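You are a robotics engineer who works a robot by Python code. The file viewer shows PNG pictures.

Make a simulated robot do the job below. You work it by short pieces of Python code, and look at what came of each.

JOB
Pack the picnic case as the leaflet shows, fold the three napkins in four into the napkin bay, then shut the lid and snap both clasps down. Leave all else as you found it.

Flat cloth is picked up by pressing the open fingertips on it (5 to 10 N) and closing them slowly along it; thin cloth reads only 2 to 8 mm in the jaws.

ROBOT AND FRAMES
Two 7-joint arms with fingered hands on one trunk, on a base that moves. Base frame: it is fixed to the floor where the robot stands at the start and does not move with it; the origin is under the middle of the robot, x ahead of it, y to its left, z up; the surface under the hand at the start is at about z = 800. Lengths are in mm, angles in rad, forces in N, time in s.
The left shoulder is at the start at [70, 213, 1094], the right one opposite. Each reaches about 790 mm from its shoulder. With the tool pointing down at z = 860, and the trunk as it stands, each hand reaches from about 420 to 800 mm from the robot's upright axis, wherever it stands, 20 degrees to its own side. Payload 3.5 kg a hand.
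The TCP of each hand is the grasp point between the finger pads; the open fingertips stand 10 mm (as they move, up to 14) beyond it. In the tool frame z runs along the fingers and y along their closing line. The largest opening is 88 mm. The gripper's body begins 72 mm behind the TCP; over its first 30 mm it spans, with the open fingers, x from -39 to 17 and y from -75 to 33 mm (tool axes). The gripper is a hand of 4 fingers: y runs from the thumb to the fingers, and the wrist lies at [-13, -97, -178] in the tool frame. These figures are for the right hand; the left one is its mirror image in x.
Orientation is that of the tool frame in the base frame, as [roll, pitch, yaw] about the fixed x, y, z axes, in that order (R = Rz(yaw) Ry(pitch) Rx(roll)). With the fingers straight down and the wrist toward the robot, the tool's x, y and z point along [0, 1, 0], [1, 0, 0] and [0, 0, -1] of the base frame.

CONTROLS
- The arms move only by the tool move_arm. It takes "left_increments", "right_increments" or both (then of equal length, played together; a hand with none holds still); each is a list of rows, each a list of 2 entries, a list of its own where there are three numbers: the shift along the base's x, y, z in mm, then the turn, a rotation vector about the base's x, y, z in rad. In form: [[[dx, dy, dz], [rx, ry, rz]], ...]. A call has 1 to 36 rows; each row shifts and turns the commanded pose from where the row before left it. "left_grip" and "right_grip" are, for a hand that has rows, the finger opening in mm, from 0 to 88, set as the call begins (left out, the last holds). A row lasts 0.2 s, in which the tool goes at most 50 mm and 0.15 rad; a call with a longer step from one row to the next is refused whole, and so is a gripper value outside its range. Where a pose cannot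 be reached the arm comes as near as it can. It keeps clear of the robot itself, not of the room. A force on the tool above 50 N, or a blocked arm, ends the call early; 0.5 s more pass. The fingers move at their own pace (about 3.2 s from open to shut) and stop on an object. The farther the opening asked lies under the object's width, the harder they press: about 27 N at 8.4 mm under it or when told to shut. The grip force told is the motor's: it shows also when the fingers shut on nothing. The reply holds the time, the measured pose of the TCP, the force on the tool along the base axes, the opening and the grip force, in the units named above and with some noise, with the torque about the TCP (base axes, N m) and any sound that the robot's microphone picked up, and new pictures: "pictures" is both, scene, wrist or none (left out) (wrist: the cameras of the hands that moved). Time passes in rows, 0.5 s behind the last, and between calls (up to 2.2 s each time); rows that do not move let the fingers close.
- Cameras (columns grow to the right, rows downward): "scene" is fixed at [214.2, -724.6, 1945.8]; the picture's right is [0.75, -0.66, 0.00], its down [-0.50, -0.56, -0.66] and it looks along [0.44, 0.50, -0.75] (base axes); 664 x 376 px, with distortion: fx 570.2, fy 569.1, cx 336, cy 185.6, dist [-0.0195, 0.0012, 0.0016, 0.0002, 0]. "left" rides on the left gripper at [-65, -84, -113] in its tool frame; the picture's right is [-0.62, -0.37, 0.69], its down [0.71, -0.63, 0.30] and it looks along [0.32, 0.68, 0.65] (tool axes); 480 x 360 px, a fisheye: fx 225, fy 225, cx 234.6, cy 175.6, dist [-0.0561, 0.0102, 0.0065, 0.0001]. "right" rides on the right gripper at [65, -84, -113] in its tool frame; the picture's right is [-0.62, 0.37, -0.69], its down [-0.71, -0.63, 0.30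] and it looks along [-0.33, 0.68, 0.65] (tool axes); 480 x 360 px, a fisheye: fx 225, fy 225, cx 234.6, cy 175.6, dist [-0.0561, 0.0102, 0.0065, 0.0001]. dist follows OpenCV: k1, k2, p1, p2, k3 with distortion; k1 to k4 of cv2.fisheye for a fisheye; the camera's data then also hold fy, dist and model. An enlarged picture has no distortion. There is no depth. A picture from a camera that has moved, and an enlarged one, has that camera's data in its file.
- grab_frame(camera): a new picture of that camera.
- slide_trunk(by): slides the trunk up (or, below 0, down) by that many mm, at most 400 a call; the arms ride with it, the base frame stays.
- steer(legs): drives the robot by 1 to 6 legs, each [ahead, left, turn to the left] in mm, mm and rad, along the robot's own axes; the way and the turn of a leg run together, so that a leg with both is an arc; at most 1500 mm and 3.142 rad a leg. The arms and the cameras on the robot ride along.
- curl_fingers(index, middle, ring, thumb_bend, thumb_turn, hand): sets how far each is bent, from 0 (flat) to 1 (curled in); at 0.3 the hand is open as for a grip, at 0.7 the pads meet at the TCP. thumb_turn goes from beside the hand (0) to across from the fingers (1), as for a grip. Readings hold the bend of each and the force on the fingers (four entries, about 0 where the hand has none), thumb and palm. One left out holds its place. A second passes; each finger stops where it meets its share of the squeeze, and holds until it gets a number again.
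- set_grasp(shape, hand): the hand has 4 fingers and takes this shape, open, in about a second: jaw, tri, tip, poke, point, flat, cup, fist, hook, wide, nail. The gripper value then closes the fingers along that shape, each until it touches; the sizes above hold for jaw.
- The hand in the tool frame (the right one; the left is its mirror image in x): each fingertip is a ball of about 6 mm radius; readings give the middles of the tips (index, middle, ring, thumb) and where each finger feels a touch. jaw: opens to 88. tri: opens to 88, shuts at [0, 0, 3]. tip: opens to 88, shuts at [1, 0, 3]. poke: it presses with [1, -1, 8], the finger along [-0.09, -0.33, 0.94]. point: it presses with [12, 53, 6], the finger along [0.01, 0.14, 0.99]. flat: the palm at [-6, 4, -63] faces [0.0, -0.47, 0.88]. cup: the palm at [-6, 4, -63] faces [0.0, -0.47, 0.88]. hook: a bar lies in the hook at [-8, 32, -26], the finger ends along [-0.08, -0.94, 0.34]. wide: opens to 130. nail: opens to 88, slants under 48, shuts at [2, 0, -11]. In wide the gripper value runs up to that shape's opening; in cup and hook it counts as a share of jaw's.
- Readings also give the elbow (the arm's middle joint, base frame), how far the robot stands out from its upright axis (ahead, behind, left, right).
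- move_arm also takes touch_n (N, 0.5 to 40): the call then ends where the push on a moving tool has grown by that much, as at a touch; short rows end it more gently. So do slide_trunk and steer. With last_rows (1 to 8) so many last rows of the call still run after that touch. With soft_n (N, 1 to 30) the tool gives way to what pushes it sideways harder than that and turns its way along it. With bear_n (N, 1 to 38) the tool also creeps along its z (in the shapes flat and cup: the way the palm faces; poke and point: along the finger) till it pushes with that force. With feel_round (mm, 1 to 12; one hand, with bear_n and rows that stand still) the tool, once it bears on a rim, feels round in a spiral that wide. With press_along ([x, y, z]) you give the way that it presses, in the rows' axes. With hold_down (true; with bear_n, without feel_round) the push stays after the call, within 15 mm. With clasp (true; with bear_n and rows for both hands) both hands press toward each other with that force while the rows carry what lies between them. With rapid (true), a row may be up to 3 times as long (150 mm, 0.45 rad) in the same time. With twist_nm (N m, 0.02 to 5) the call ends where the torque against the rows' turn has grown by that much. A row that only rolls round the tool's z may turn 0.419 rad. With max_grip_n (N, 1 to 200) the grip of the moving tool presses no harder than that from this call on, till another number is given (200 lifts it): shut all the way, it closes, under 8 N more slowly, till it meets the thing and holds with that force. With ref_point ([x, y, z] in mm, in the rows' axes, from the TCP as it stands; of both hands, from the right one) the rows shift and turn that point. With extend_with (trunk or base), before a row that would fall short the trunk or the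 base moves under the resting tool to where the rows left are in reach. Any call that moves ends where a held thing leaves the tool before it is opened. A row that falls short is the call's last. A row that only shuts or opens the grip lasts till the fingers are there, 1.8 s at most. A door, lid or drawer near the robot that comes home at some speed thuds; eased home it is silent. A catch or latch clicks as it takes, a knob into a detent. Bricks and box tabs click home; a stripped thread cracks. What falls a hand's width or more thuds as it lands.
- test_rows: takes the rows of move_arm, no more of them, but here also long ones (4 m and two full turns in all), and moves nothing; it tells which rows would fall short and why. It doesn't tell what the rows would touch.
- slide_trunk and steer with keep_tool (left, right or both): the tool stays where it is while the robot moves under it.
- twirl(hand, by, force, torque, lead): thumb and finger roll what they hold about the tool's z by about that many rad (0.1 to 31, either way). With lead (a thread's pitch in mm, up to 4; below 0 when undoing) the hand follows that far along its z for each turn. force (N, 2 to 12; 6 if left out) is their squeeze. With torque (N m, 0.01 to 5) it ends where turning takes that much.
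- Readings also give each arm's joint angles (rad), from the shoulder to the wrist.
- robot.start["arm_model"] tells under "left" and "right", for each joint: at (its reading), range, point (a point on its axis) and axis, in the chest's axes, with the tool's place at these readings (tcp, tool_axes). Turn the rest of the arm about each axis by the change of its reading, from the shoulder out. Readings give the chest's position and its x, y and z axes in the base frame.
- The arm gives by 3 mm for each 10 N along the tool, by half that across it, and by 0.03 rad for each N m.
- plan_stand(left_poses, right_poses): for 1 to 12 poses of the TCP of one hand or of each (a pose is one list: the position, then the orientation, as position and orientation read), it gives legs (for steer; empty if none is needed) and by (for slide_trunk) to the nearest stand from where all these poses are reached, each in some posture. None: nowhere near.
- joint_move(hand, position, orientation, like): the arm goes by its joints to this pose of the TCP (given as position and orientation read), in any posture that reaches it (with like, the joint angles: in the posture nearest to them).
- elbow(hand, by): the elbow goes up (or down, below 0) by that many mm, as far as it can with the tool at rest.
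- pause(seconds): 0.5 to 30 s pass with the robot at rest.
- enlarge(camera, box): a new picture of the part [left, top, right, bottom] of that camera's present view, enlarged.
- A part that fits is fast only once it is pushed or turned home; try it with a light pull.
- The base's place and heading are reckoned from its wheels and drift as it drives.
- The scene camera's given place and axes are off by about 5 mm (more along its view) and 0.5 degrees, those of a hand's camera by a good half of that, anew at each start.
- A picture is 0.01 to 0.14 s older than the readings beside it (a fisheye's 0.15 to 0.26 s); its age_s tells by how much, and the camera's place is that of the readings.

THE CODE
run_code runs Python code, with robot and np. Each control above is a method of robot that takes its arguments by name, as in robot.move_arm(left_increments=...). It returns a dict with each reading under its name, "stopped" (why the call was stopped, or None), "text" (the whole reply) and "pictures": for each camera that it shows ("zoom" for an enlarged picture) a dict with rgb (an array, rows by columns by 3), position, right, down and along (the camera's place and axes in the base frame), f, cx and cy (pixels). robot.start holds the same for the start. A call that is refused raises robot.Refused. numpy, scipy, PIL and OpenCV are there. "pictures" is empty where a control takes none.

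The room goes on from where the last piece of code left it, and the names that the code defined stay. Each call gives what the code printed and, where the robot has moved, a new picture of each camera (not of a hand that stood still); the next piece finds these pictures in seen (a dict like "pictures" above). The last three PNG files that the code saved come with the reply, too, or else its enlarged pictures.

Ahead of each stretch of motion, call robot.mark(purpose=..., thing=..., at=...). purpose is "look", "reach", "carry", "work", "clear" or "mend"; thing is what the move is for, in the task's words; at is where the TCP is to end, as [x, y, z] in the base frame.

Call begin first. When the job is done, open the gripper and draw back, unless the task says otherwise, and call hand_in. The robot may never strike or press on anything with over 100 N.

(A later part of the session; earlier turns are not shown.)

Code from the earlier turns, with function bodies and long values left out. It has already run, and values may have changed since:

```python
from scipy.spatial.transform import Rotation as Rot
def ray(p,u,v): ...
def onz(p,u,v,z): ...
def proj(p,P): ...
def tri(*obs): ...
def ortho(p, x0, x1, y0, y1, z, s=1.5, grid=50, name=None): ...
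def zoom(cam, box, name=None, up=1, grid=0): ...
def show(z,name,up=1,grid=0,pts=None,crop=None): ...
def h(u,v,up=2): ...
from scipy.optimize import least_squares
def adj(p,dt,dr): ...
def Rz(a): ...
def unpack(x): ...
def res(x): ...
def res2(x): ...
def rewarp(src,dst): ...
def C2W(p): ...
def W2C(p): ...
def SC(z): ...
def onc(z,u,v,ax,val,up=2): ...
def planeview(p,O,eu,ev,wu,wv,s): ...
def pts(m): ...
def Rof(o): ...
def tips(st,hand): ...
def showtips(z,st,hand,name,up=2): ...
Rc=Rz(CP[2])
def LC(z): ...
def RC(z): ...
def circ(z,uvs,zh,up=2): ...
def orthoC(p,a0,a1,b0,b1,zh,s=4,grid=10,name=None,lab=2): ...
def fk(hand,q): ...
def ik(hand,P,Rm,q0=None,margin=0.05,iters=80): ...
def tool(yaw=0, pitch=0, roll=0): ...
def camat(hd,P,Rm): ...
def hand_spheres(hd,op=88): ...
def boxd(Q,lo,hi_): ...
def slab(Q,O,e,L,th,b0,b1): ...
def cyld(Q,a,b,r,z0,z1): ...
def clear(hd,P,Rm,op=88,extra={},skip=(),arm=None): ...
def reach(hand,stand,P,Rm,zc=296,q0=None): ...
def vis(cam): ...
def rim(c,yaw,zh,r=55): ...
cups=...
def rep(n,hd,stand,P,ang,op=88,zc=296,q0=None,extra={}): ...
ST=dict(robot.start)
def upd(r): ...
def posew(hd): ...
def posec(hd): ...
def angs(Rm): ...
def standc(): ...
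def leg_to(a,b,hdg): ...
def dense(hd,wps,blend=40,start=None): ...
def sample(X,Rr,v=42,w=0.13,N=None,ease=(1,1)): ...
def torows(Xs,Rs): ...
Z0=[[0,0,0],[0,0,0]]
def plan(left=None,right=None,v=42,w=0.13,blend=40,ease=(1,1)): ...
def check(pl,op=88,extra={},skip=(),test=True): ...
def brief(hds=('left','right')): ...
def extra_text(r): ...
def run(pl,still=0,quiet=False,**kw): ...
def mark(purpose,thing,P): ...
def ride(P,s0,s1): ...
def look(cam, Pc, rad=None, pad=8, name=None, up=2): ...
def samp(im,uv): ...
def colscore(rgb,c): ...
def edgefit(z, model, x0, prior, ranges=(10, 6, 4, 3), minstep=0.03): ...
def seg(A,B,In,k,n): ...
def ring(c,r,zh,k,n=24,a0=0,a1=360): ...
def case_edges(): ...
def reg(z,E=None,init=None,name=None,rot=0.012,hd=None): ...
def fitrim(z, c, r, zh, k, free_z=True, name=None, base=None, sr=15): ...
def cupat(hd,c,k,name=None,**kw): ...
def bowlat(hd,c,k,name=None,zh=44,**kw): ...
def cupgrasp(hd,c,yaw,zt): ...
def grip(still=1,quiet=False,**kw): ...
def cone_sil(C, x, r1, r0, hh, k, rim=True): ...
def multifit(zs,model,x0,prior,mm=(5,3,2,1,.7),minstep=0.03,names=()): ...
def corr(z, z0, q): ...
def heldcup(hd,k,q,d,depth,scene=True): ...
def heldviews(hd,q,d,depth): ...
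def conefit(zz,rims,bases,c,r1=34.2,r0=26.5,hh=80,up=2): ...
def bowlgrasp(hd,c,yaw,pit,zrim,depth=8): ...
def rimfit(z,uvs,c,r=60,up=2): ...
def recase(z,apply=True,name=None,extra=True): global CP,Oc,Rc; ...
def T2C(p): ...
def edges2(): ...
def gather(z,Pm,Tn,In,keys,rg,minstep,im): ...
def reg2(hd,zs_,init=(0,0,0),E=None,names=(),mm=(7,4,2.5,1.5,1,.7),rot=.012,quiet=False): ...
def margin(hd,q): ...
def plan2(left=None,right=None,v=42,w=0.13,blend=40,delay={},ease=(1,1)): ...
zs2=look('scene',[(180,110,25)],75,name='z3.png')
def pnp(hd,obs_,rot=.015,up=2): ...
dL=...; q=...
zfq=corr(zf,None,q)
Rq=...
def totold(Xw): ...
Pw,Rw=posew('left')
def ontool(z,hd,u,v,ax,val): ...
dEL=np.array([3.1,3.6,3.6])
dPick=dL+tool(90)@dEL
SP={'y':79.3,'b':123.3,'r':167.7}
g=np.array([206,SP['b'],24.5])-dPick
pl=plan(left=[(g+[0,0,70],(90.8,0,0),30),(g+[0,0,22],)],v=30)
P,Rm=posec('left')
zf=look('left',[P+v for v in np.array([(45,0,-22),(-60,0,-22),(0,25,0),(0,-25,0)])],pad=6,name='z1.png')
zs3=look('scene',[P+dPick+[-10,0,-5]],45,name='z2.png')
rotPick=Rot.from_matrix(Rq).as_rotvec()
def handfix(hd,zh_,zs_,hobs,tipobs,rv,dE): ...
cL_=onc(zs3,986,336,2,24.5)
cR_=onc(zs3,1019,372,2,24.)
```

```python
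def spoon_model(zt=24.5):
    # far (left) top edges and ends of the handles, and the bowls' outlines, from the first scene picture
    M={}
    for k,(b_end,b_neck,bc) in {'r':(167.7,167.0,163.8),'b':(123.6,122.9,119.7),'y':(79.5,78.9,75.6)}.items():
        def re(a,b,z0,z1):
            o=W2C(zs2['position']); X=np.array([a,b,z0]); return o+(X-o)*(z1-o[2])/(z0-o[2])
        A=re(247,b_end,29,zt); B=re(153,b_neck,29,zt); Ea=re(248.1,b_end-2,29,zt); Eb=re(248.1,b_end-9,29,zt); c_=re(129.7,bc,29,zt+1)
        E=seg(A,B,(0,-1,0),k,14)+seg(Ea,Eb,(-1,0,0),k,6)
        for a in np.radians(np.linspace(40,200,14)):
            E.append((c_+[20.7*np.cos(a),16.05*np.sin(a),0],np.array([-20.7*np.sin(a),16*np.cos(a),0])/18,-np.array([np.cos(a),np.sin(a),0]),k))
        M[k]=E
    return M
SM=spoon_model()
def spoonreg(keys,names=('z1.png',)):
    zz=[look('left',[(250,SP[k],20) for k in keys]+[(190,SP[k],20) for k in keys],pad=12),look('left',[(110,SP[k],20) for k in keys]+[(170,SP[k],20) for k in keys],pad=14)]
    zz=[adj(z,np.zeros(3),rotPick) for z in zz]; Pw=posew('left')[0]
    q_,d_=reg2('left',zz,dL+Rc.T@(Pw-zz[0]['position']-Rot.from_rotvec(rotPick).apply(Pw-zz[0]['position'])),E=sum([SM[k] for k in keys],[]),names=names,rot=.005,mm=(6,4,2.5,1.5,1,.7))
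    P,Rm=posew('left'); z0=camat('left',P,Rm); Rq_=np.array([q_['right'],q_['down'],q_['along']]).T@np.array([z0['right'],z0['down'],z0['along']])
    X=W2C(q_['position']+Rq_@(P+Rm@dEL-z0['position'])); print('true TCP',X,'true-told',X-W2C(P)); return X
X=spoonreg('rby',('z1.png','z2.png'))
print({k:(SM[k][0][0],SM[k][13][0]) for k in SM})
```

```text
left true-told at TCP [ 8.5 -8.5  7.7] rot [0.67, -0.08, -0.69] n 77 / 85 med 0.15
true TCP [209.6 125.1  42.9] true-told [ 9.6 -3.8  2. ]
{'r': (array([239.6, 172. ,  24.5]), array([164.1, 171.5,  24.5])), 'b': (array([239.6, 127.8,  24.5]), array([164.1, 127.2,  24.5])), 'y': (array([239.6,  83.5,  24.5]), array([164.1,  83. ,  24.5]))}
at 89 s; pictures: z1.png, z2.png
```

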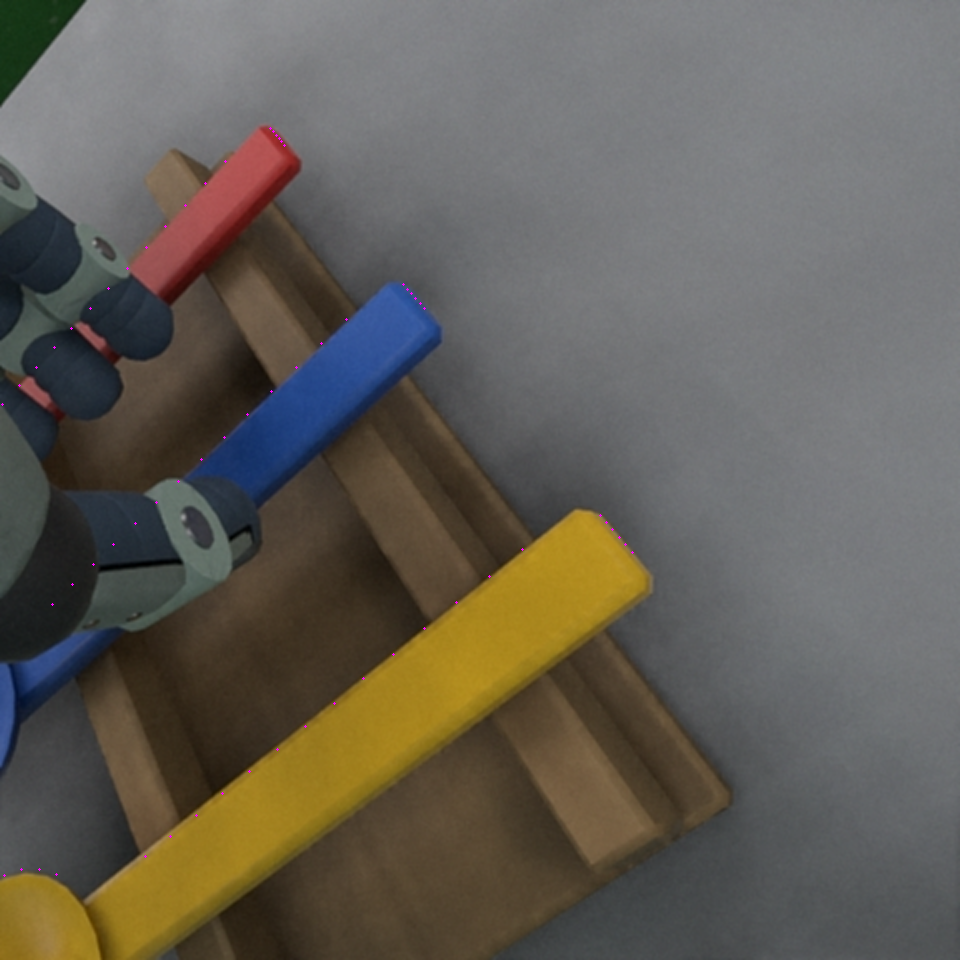

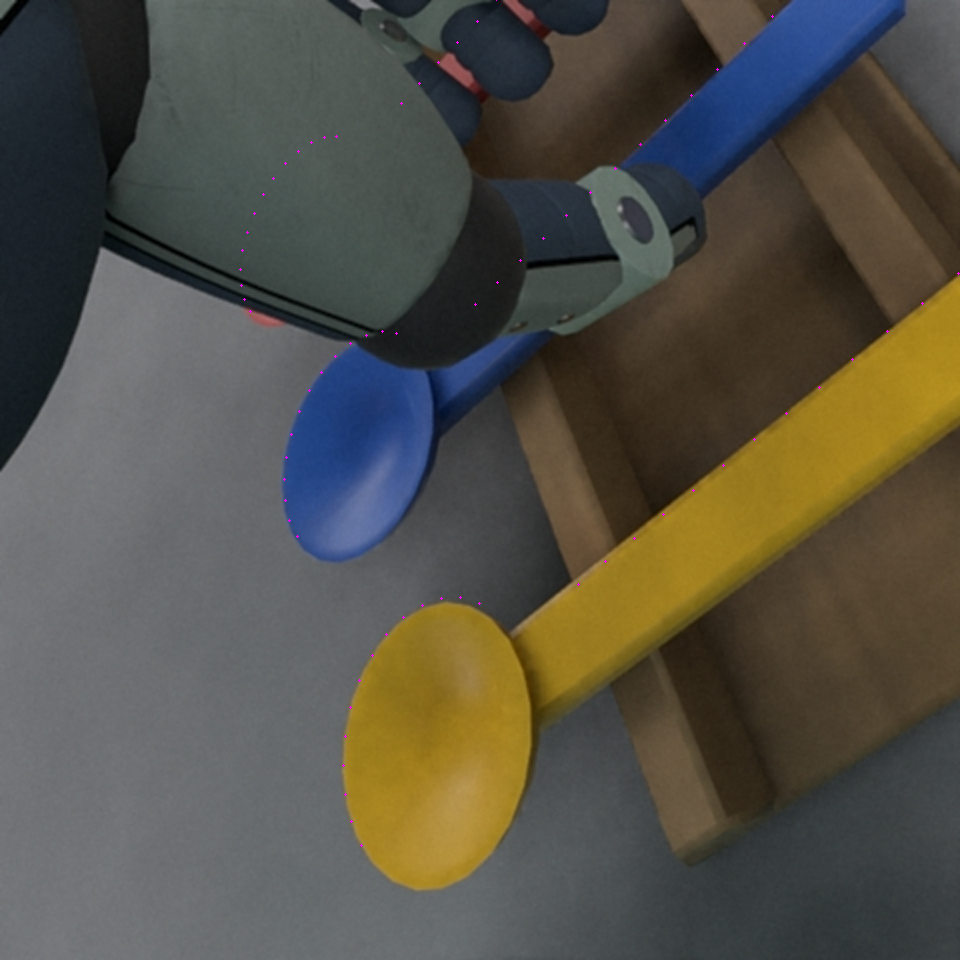

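```python
P,Rm=posec('left'); dPick=X-P
SP={'y':78.1,'b':122.4,'r':166.6}
g=np.array([206,SP['b'],24.3])-dPick
r=run(plan(left=[(g+[0,0,9],None,4),(g,)],v=9))
r=grip(still=5,left=0,max_grip_n=9)
print(ST['left_fingertips'])
P,Rm=posec('left')
zf=look('left',[P+v for v in np.array([(45,0,-5),(-90,0,-5),(0,25,0),(0,-25,0)])],pad=6,name='z1.png')
zs3=look('scene',[P+dPick+[-15,0,0]],50,name='z2.png')
```

```text
>> left joints allow a turn about the tool's z of: [3.316, -0.873]
left P [195.4 126.8  22.3] ang [90.9  0.1  0.1] w 24.2 gf 0.2 F [0. 0. 0.] ff [0.0, 0.0, 0.0, 0.0, 0.1, 0.0] q [1.98, 0.33, 0.11, 1.23, 1.0, -0.43, 0.93]
t 89.7 stopped None stand [-406.7 -229.6  -11.9] chest z 1095.5
>> left_touch: [[-4.6, 4.2, 2.6], [7.5, 2.6, 3.2], [21.9, 0.7, 1.5], [-0.7, -8.1, 1.4]]
left joints allow a turn about the tool's z of: [3.316, -0.873]
left P [195.5 126.9  22.4] ang [90.9  0.1  0.1] w 7.7 gf 9.0 F [-0.1  0.1  0. ] ff [5.1, 2.0, 1.3, 0.0, 8.4, 0.0] q [1.98, 0.33, 0.1, 1.23, 1.0, -0.43, 0.93]
t 91.9 stopped None stand [-406.7 -229.6  -11.9] chest z 1095.5
[[-4.7, 8.7, 2.5], [9.2, 7.0, 3.7], [23.0, 5.0, 1.3], [-1.3, -12.1, 3.0]]
at 92 s; pictures: scene, left, z1.png, z2.png
```

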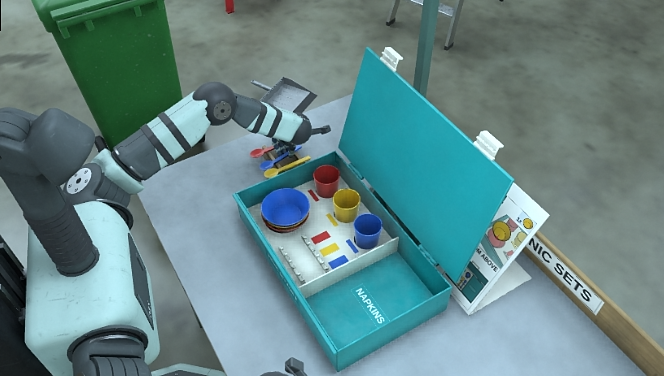

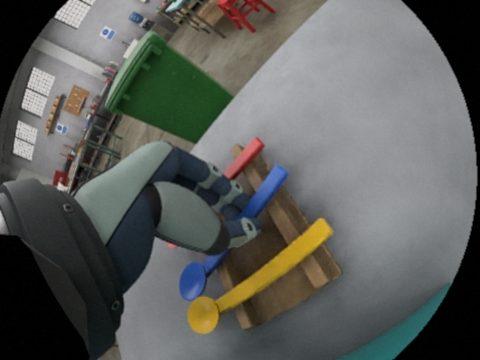

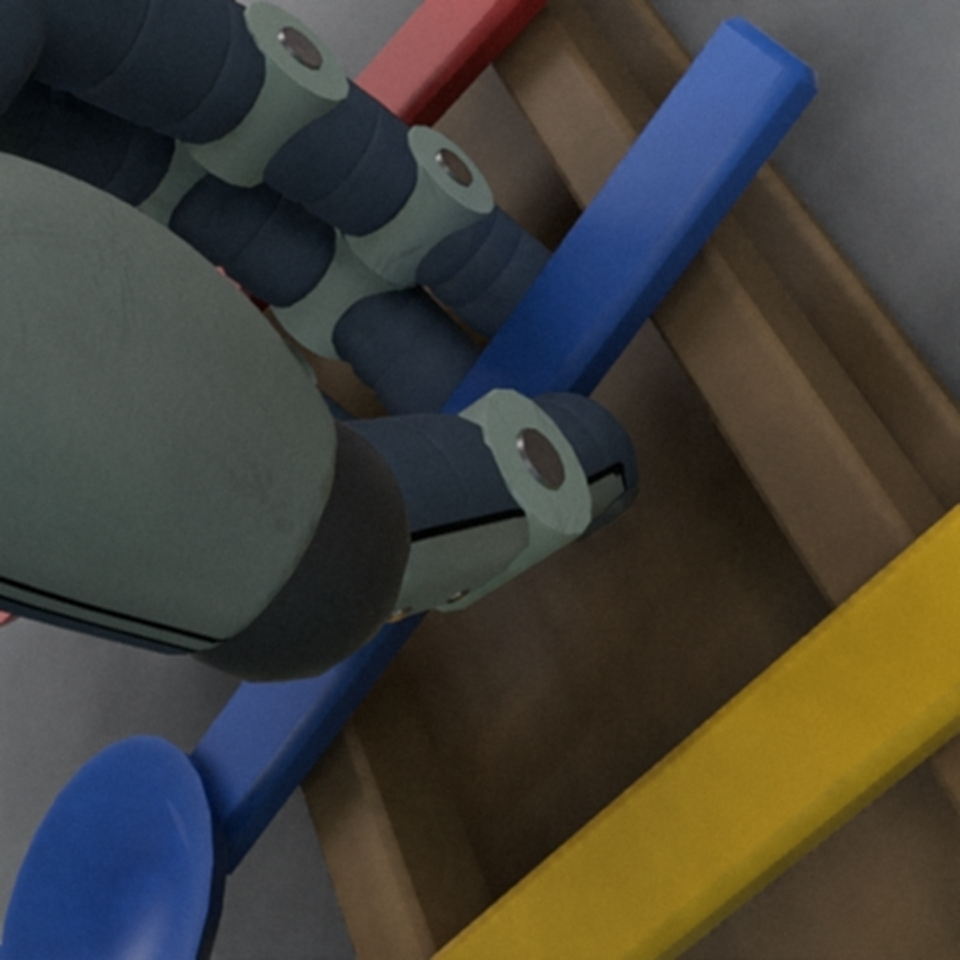

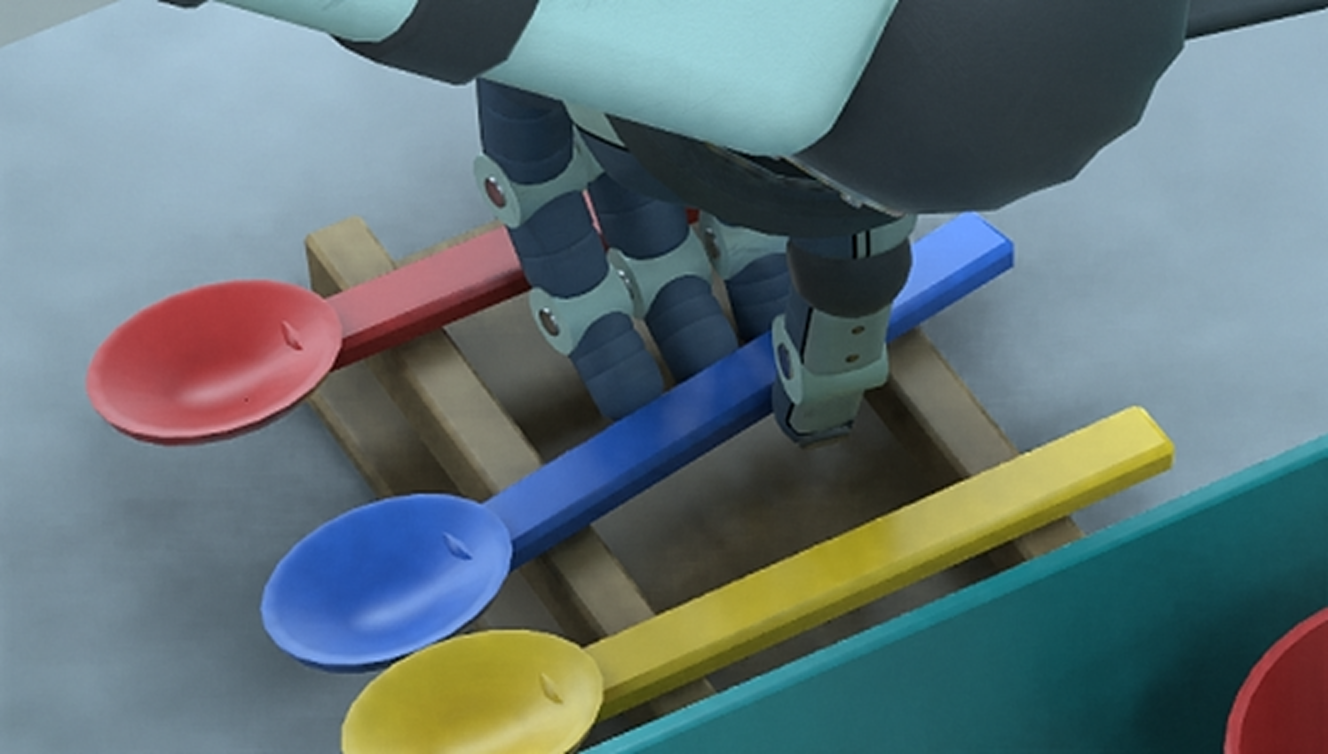

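```python
def lean(yaw,deg): return Rot.from_euler('x',-deg,degrees=True).as_matrix()@tool(yaw)
P,Rm=posec('left'); dPl=np.array([7,-6,4.])
t_=np.array([62.5,-264,66])-dPl
pl=plan(left=[(P+[0,0,60],None,25),(P+[-25,-30,135],(65,0,0),50),((90,-110,165),(-15,0,0),80),(t_+[0,15,75],lean(-97.4,12),40),(t_,lean(-97.4,18))],v=40,w=.145)
stack={'bowls':lambda Q:cyld(Q,94,-83,60,0,69)}
check(pl,op=10,extra={**cups,**stack})
```

```text
left rows 28 ikerr 0 [2.1, 0.57, 0.43, 1.86, -0.32, -0.39, -1.62] {'div': (18, 12, 28), 'front': (24, 23, 28), 'table': (35, 0, 1), 'lid': (44, 23, 1)}
every row is in reach
left fingertips at the last pose, as now bent (base frame): [[637.0, -132.0, 860.0], [651.0, -135.0, 860.0], [665.0, -137.0, 862.0], [647.0, -114.0, 855.0]]
at 92 s; pictures: scene
```

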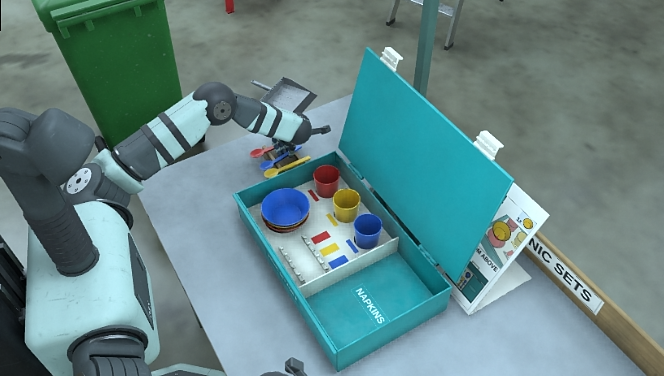

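```python
pl=plan(left=[(P+[0,3,25],None,10),(P+[0,3,70],None,25),(P+[-25,-30,135],(65,0,0),50),((90,-110,165),(-15,0,0),80),(t_+[0,15,75],lean(-97.4,12),40),(t_,lean(-97.4,18))],v=40,w=.145)
mark('carry','blue spoon',t_-[0,0,20])
r=run(pl)
print(ST['left_fingertips'])
P,Rm=posec('left')
zf=look('left',[P+v for v in np.array([(100,0,-5),(-48,0,-5),(30,30,-30),(30,-30,-30)])],pad=6,name='z1.png')
zs3=look('scene',[(88,-262,55)],70,name='z2.png')
zs4=look('scene',[(180,110,25)],75,name='z3.png')
```

```text
>> left_touch: [[-5.2, 5.0, 2.8], [7.8, 3.1, 3.2], [21.4, 1.0, 0.9], [-0.2, -7.9, 2.4]]
left joints allow a turn about the tool's z of: [2.094, -5.236]
left P [  55.3 -258.6   62.2] ang [-97.8  17.8   2.1] w 7.7 gf 9.1 F [-0.6  0.3 -0.2] ff [5.2, 2.2, 1.7, 0.0, 9.2, 0.0] q [2.11, 0.58, 0.43, 1.87, -0.32, -0.39, -1.63]
t 98.0 stopped None stand [-406.7 -229.6  -11.9] chest z 1095.5
[[-4.7, 8.7, 2.5], [9.2, 7.0, 3.7], [23.0, 5.0, 1.3], [-0.2, -12.1, 2.2]]
at 98 s; pictures: scene, left, z1.png, z2.png, z3.png
```

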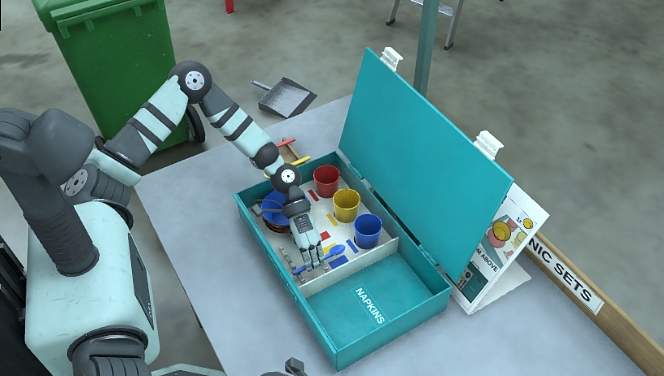

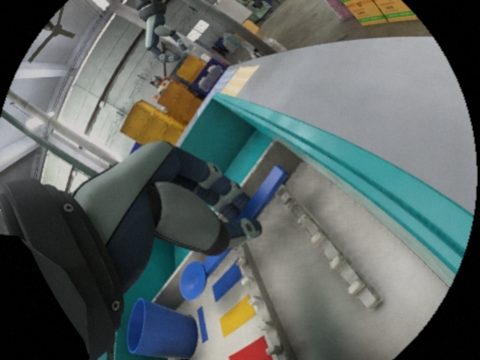

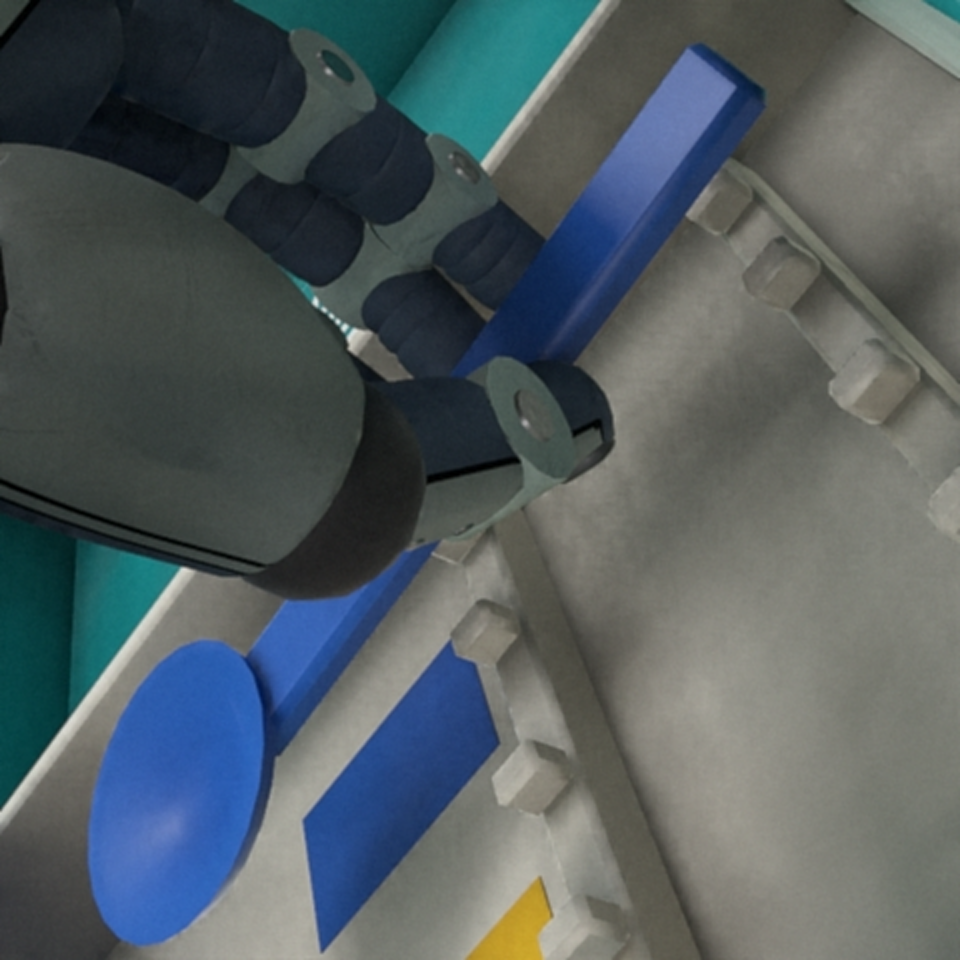

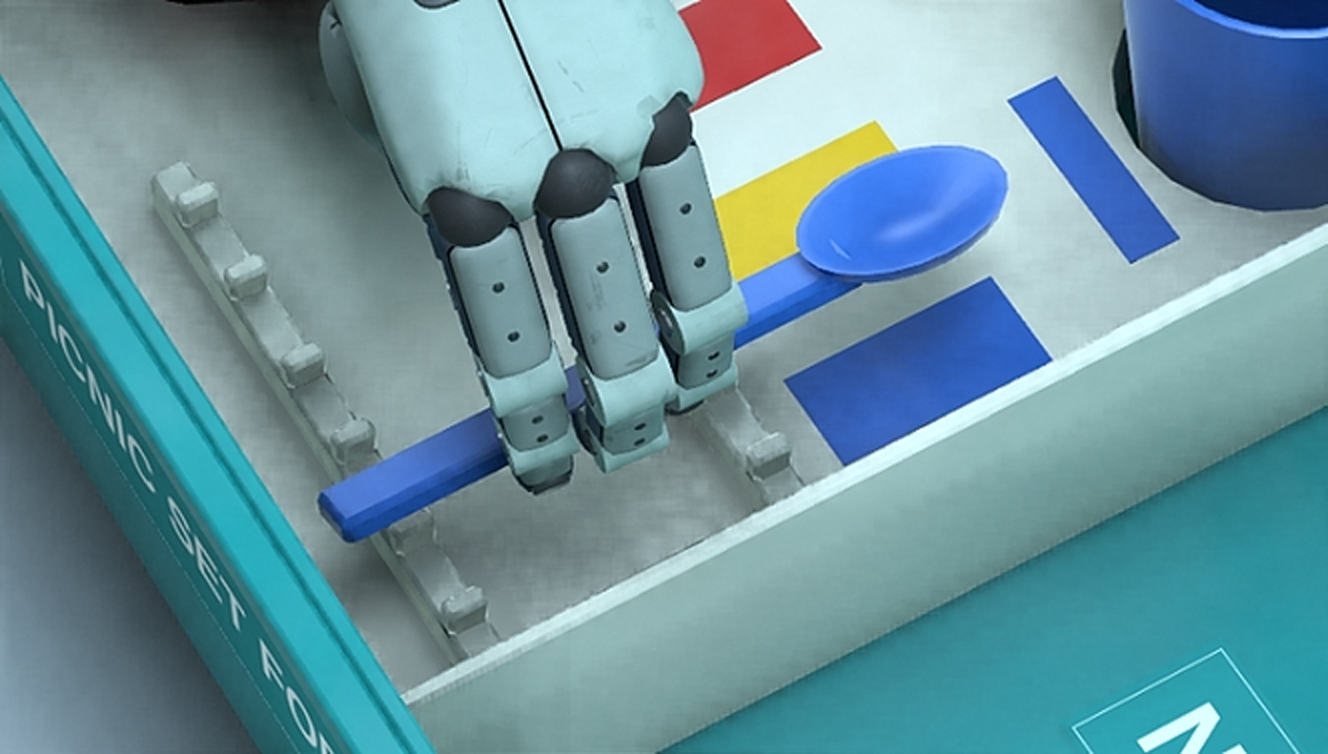

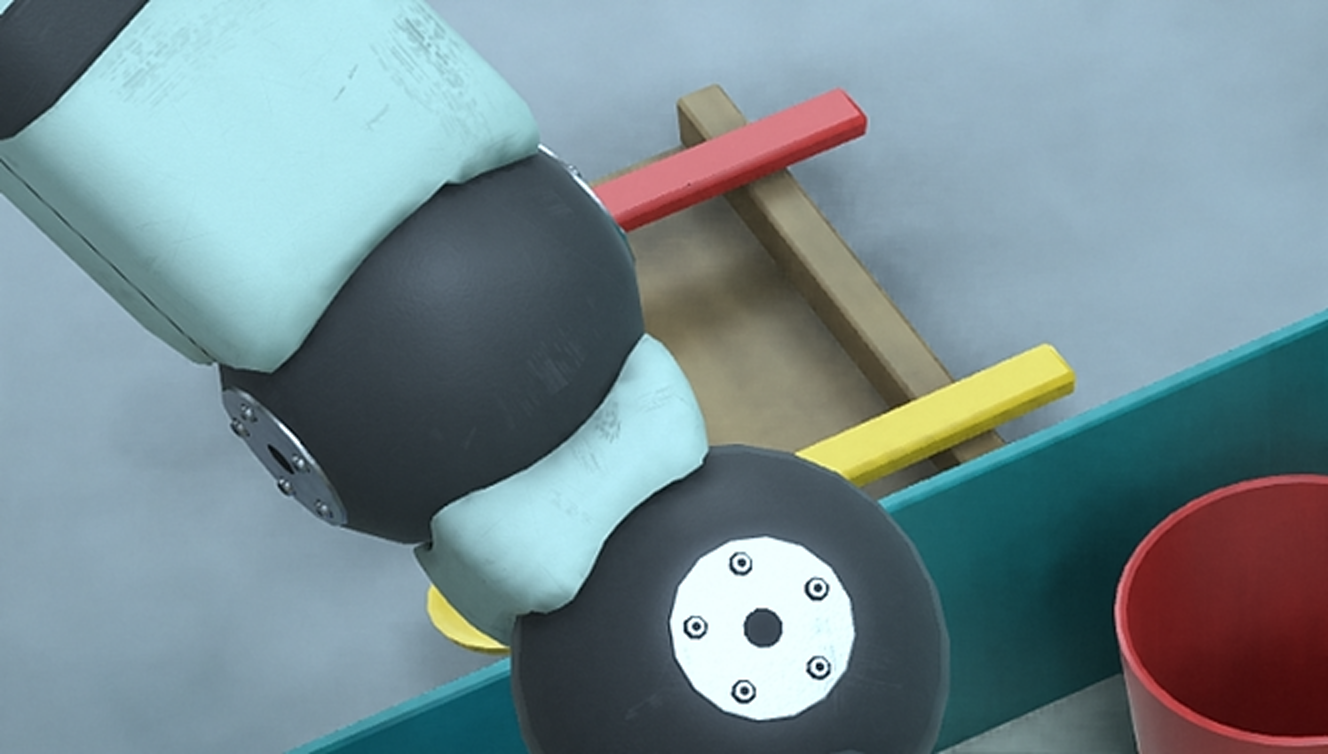

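```python
def spoon_sil(C,x,k):
    # x: handle-end centre (3), yaw, pitch, roll ; spoon axis +X
    Rm=Rot.from_euler('ZYX',x[3:6]).as_matrix(); Cl=(C-x[:3])@Rm; E=[]
    prof=np.array([(5,3.4),(6,2.4),(6,-2.4),(5,-3.4),(-5,-3.4),(-6,-2.4),(-6,2.4),(-5,3.4)])
    v=-Cl[1:]; v/=np.linalg.norm(v); n=np.array([-v[1],v[0]]); ang=((prof-Cl[1:])@n)/((prof-Cl[1:])@v)
    for i in(ang.argmax(),ang.argmin()):
        p_=prof[i]; E+=seg((-6,*p_),(100,*p_),np.r_[0,-p_/np.linalg.norm(p_)],k,22)
    for a in np.radians(np.linspace(-125,125,26)):
        u=np.array([np.cos(a),np.sin(a),0]); E.append((np.array([119.3,0,4.2])+u*[20.75,16.05,0],np.array([-20.7*u[1],16*u[0],0])/18,-u,k))
    return [(Rm@e[0]+x[:3],Rm@e[1],Rm@e[2],e[3]) for e in E]
def spoonfit(zs_,k,x0,names=('z1.png','z2.png')):
    x,info=multifit(zs_,lambda C,x:spoon_sil(C,x,k),x0,[6,6,6,.1,.1,.2],mm=(4,3,2,1.2,.8,.6),minstep=.025,names=names)
    Rm=Rot.from_euler('ZYX',x[3:6]).as_matrix()
    print('end',x[:3],'ypr',np.degrees(x[3:]),'at rails',x[:3]+Rm[:,0]*17,x[:3]+Rm[:,0]*81,info); return x
zz=[look('left',[(110,-170,27),(195,-200,27),(195,-266,27),(110,-278,27)],pad=3),look('left',[(3,-296,27),(3,-200,27),(40,-250,27)],pad=3),zf]
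q,dL=reg2('left',zz,dPl-posec('left')[1]@dEL,names=('z3.png',))
zfq=corr(zf,None,q)
e0=W2C(tri((zs3,*h(333,518)),(zfq,*h(735,72)))[0]); e1=W2C(tri((zs3,*h(902,211)),(zfq,*h(178,792)))[0]); print(e0,e1)
xs=spoonfit([zfq,zs3],'b',np.r_[e0,np.arctan2(e1[1]-e0[1],e1[0]-e0[0]),-np.arctan2(e1[2]-4-e0[2],119),np.radians(-18)])
print('true TCP',P+dL+Rm@dEL)
```

```text
left true-told at TCP [3.4 5.6 4.4] rot [0.05, 0.41, -0.71] n 104 / 105 med 0.05
[  18.7 -260.6   61.4] [ 138.7 -256.6   63.1]
end [  19.2 -260.7   62.4] ypr [  1.3   1.  -16.7] at rails [  36.2 -260.3   62.1] [ 100.2 -258.9   61. ] {'n': 69, 'of': 74, 'med': 0.06}
true TCP [  61.3 -258.    64.4]
at 98 s; pictures: z3.png, z1.png, z2.png
```

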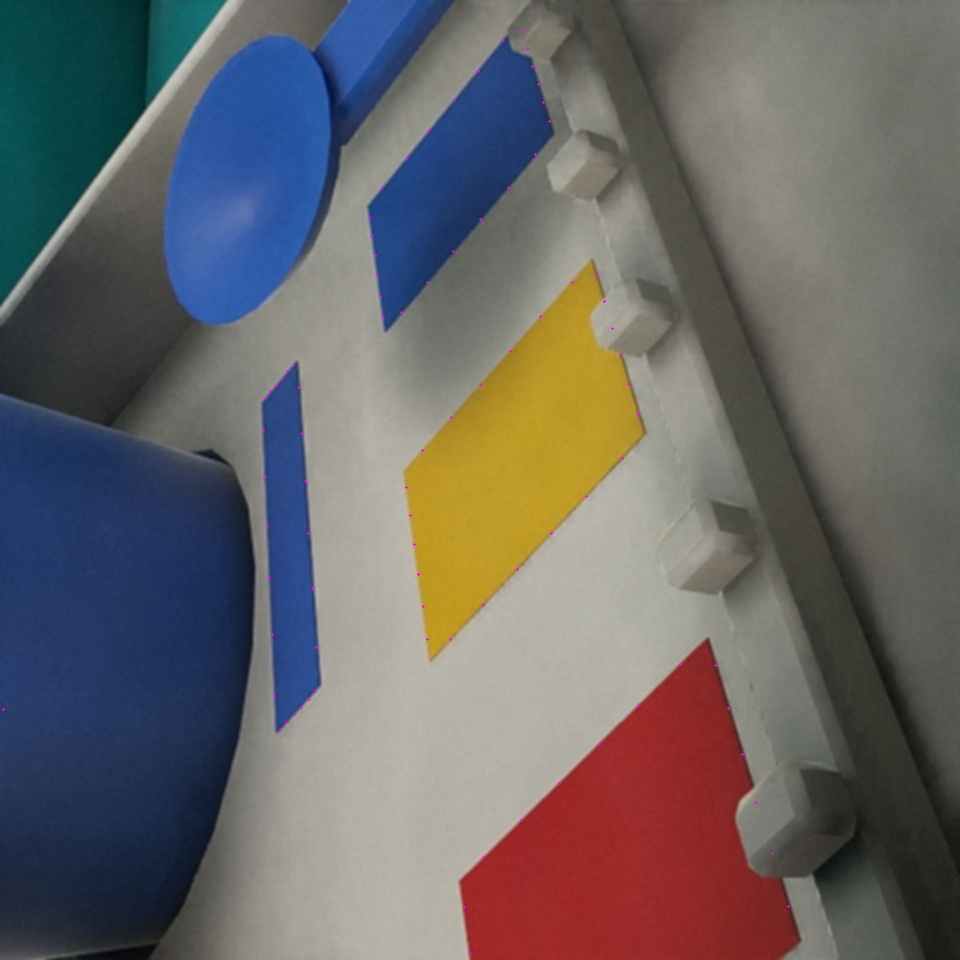

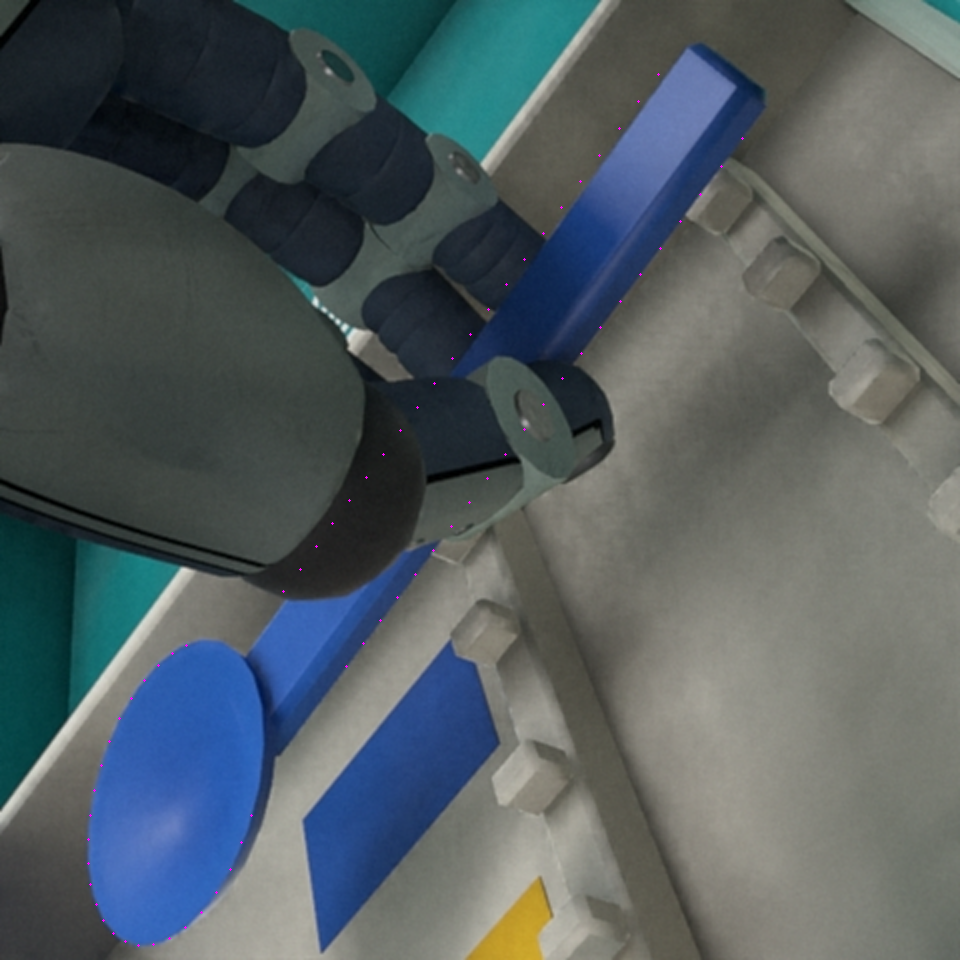

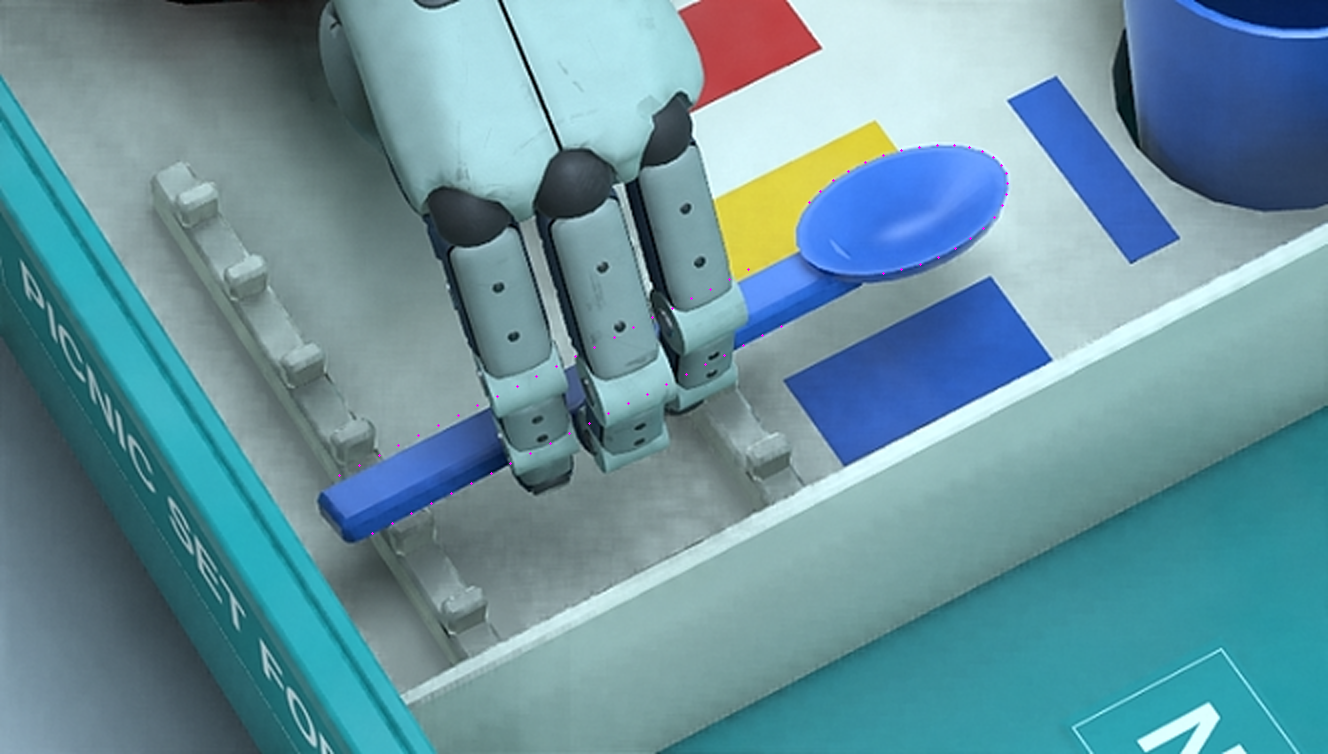

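```python
def spoon_sil(C,x,k):
    Rm=Rot.from_euler('ZYX',x[3:6]).as_matrix(); Cl=(C-x[:3])@Rm; E=[]
    prof=np.array([(5,2.5),(6,1.5),(6,-1.5),(5,-2.5),(-5,-2.5),(-6,-1.5),(-6,1.5),(-5,2.5)])
    v=-Cl[1:]; v/=np.linalg.norm(v); n=np.array([-v[1],v[0]]); ang=((prof-Cl[1:])@n)/((prof-Cl[1:])@v)
    for i in(ang.argmax(),ang.argmin()):
        p_=prof[i]; E+=seg((-6,*p_),(100,*p_),np.r_[0,-p_/np.linalg.norm(p_)],k,22)
    for a in np.radians(np.linspace(-125,125,26)):
        u=np.array([np.cos(a),np.sin(a),0]); E.append((np.array([119.3,0,4.5])+u*[20.75,16.05,0],np.array([-20.7*u[1],16*u[0],0])/18,-u,k))
    return [(Rm@e[0]+x[:3],Rm@e[1],Rm@e[2],e[3]) for e in E]
xs=spoonfit([zfq,zs3],'b',xs-[0,0,.8,0,0,0],names=('z1.png',))
def spoon_target(xs,bt,zt,dtrue):
    P,Rm=posec('left'); Rs=Rot.from_euler('ZYX',xs[3:6]).as_matrix(); mid=xs[:3]+Rs[:,0]*49
    dR_=Rot.from_euler('ZYX',[0,0,xs[5]]).as_matrix()@Rs.T
    Pn=np.array([18.5+49,bt,zt])+dR_@(P+dtrue-mid)-dtrue
    print('move',Pn-P); return Pn,dR_@Rm
P,Rm=posec('left'); dPl=dL+Rm@dEL
Pn,Rn=spoon_target(xs,-266.1,40.6,dPl)
mark('carry','blue spoon',Pn)
r=run(plan(left=[(Pn+[0,0,11],Rn,3),(Pn,)],v=5),touch_n=1.5)
P,Rm=posec('left')
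zf=look('left',[P+v for v in np.array([(100,0,-5),(-48,0,-5),(30,30,-10),(30,-30,-10)])],pad=6,name='z1.png')
zs3=look('scene',[(88,-262,45)],70,name='z2.png')
```

```text
end [  19.2 -261.    61.7] ypr [  1.3   0.8 -16.8] at rails [  36.2 -260.6   61.4] [ 100.2 -259.1   60.5] {'n': 87, 'of': 92, 'med': 0.09}
move [ -0.7  -6.1 -20.4]
>> left_touch: [[-4.6, 4.3, 3.0], [8.0, 3.5, 2.9], [23.1, 1.4, 0.1], [-0.4, -7.8, 1.6]]
left joints allow a turn about the tool's z of: [2.094, -5.236]
left P [  54.7 -264.8   41.9] ang [-99.5  17.4   2.9] w 7.7 gf 8.5 F [-0.6 -0.1  0.5] ff [5.5, 2.9, 1.0, 0.1, 9.2, 0.0] q [2.05, 0.54, 0.43, 1.84, -0.34, -0.38, -1.66]
t 99.5 stopped None stand [-406.7 -229.6  -11.9] chest z 1095.5
at 100 s; pictures: scene, left, z1.png, z2.png
```

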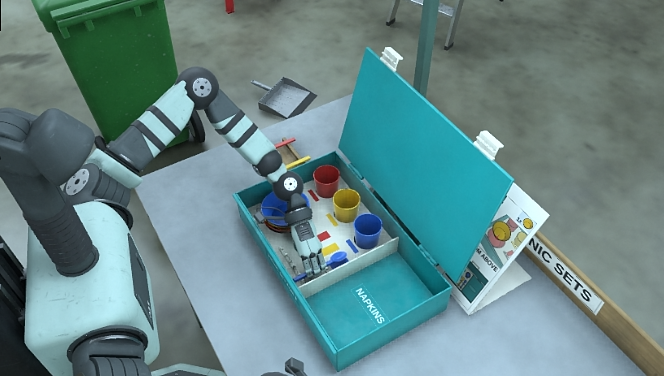

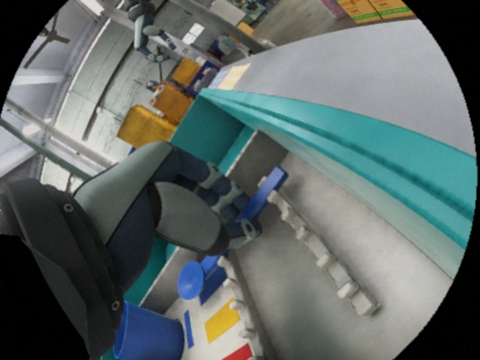

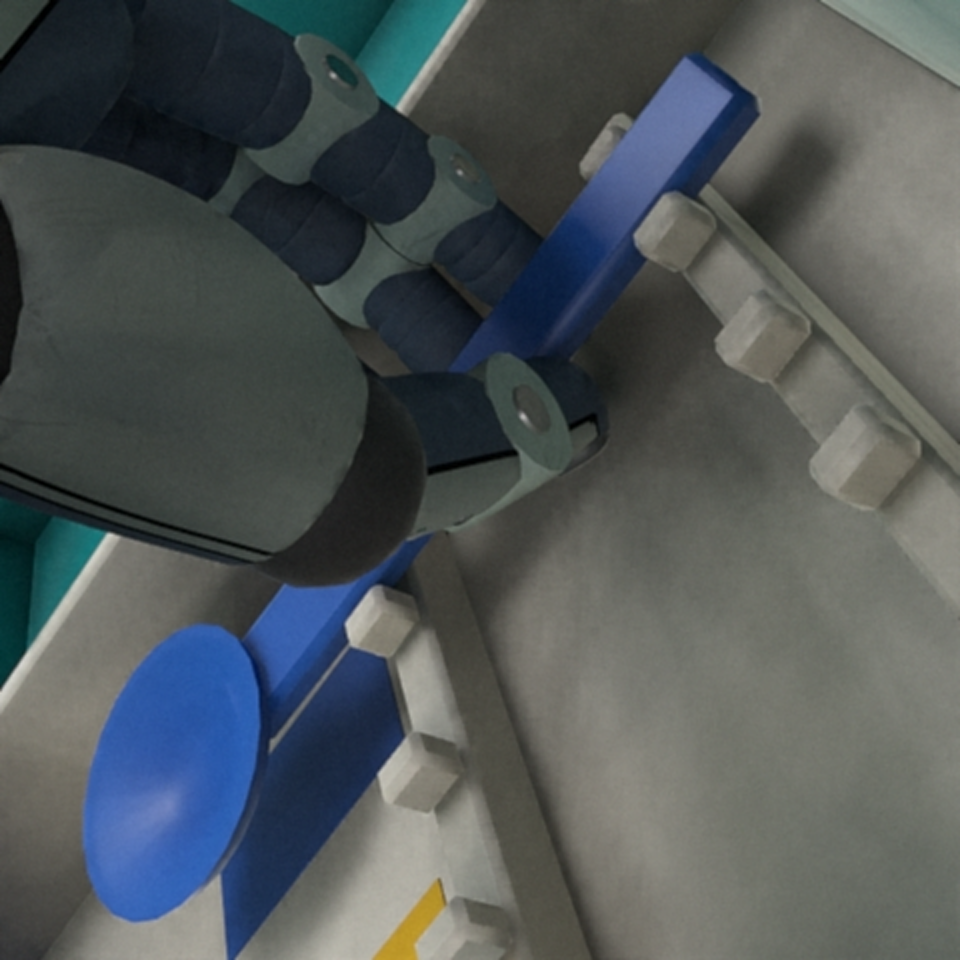

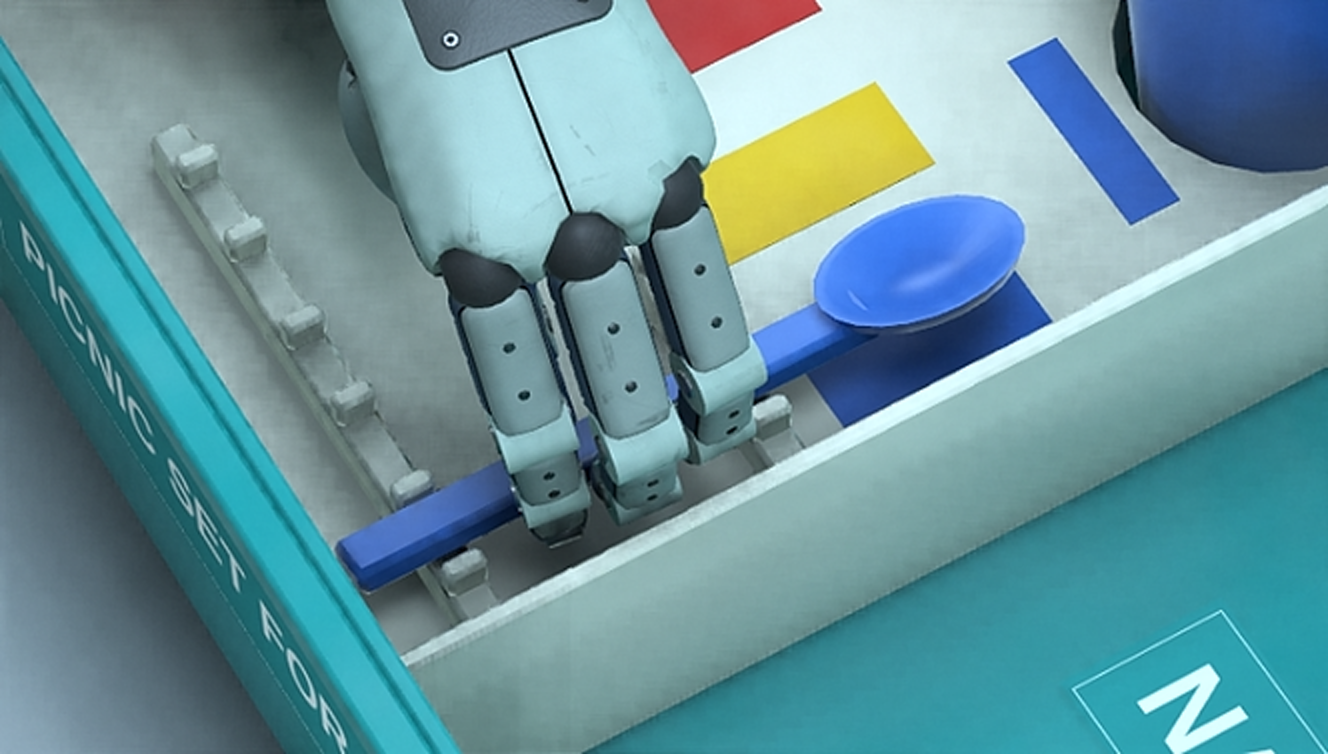

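```python
mark('clear','blue spoon',posec('left')[0]+[0,0,30])
r=upd(robot.move_arm(left_increments=[[[0,0,.7],[0,0,0]]]*2+[Z0]*2,left_grip=15)); extra_text(r); brief(['left'])
P,Rm=posec('left')
zf=look('left',[P+v for v in np.array([(100,0,-5),(-48,0,-5),(30,30,-10),(30,-30,-10)])],pad=6,name='z1.png')
zs3=look('scene',[(88,-262,45)],70,name='z2.png')
```

```text
>> left_touch: [-, [9.7, 31.7, -4.8], -, -]
left joints allow a turn about the tool's z of: [2.094, -5.236]
left P [  54.6 -264.2   43.2] ang [-99.4  17.5   2.9] w 14.6 gf 0.1 F [-0.1  1.8  0.5] ff [0.0, 2.0, 0.0, 0.1, 0.1, 0.0] q [2.05, 0.54, 0.43, 1.84, -0.34, -0.38, -1.66]
t 101.6 stopped None stand [-406.8 -229.5  -11.9] chest z 1095.5
at 102 s; pictures: scene, left, z1.png, z2.png
```

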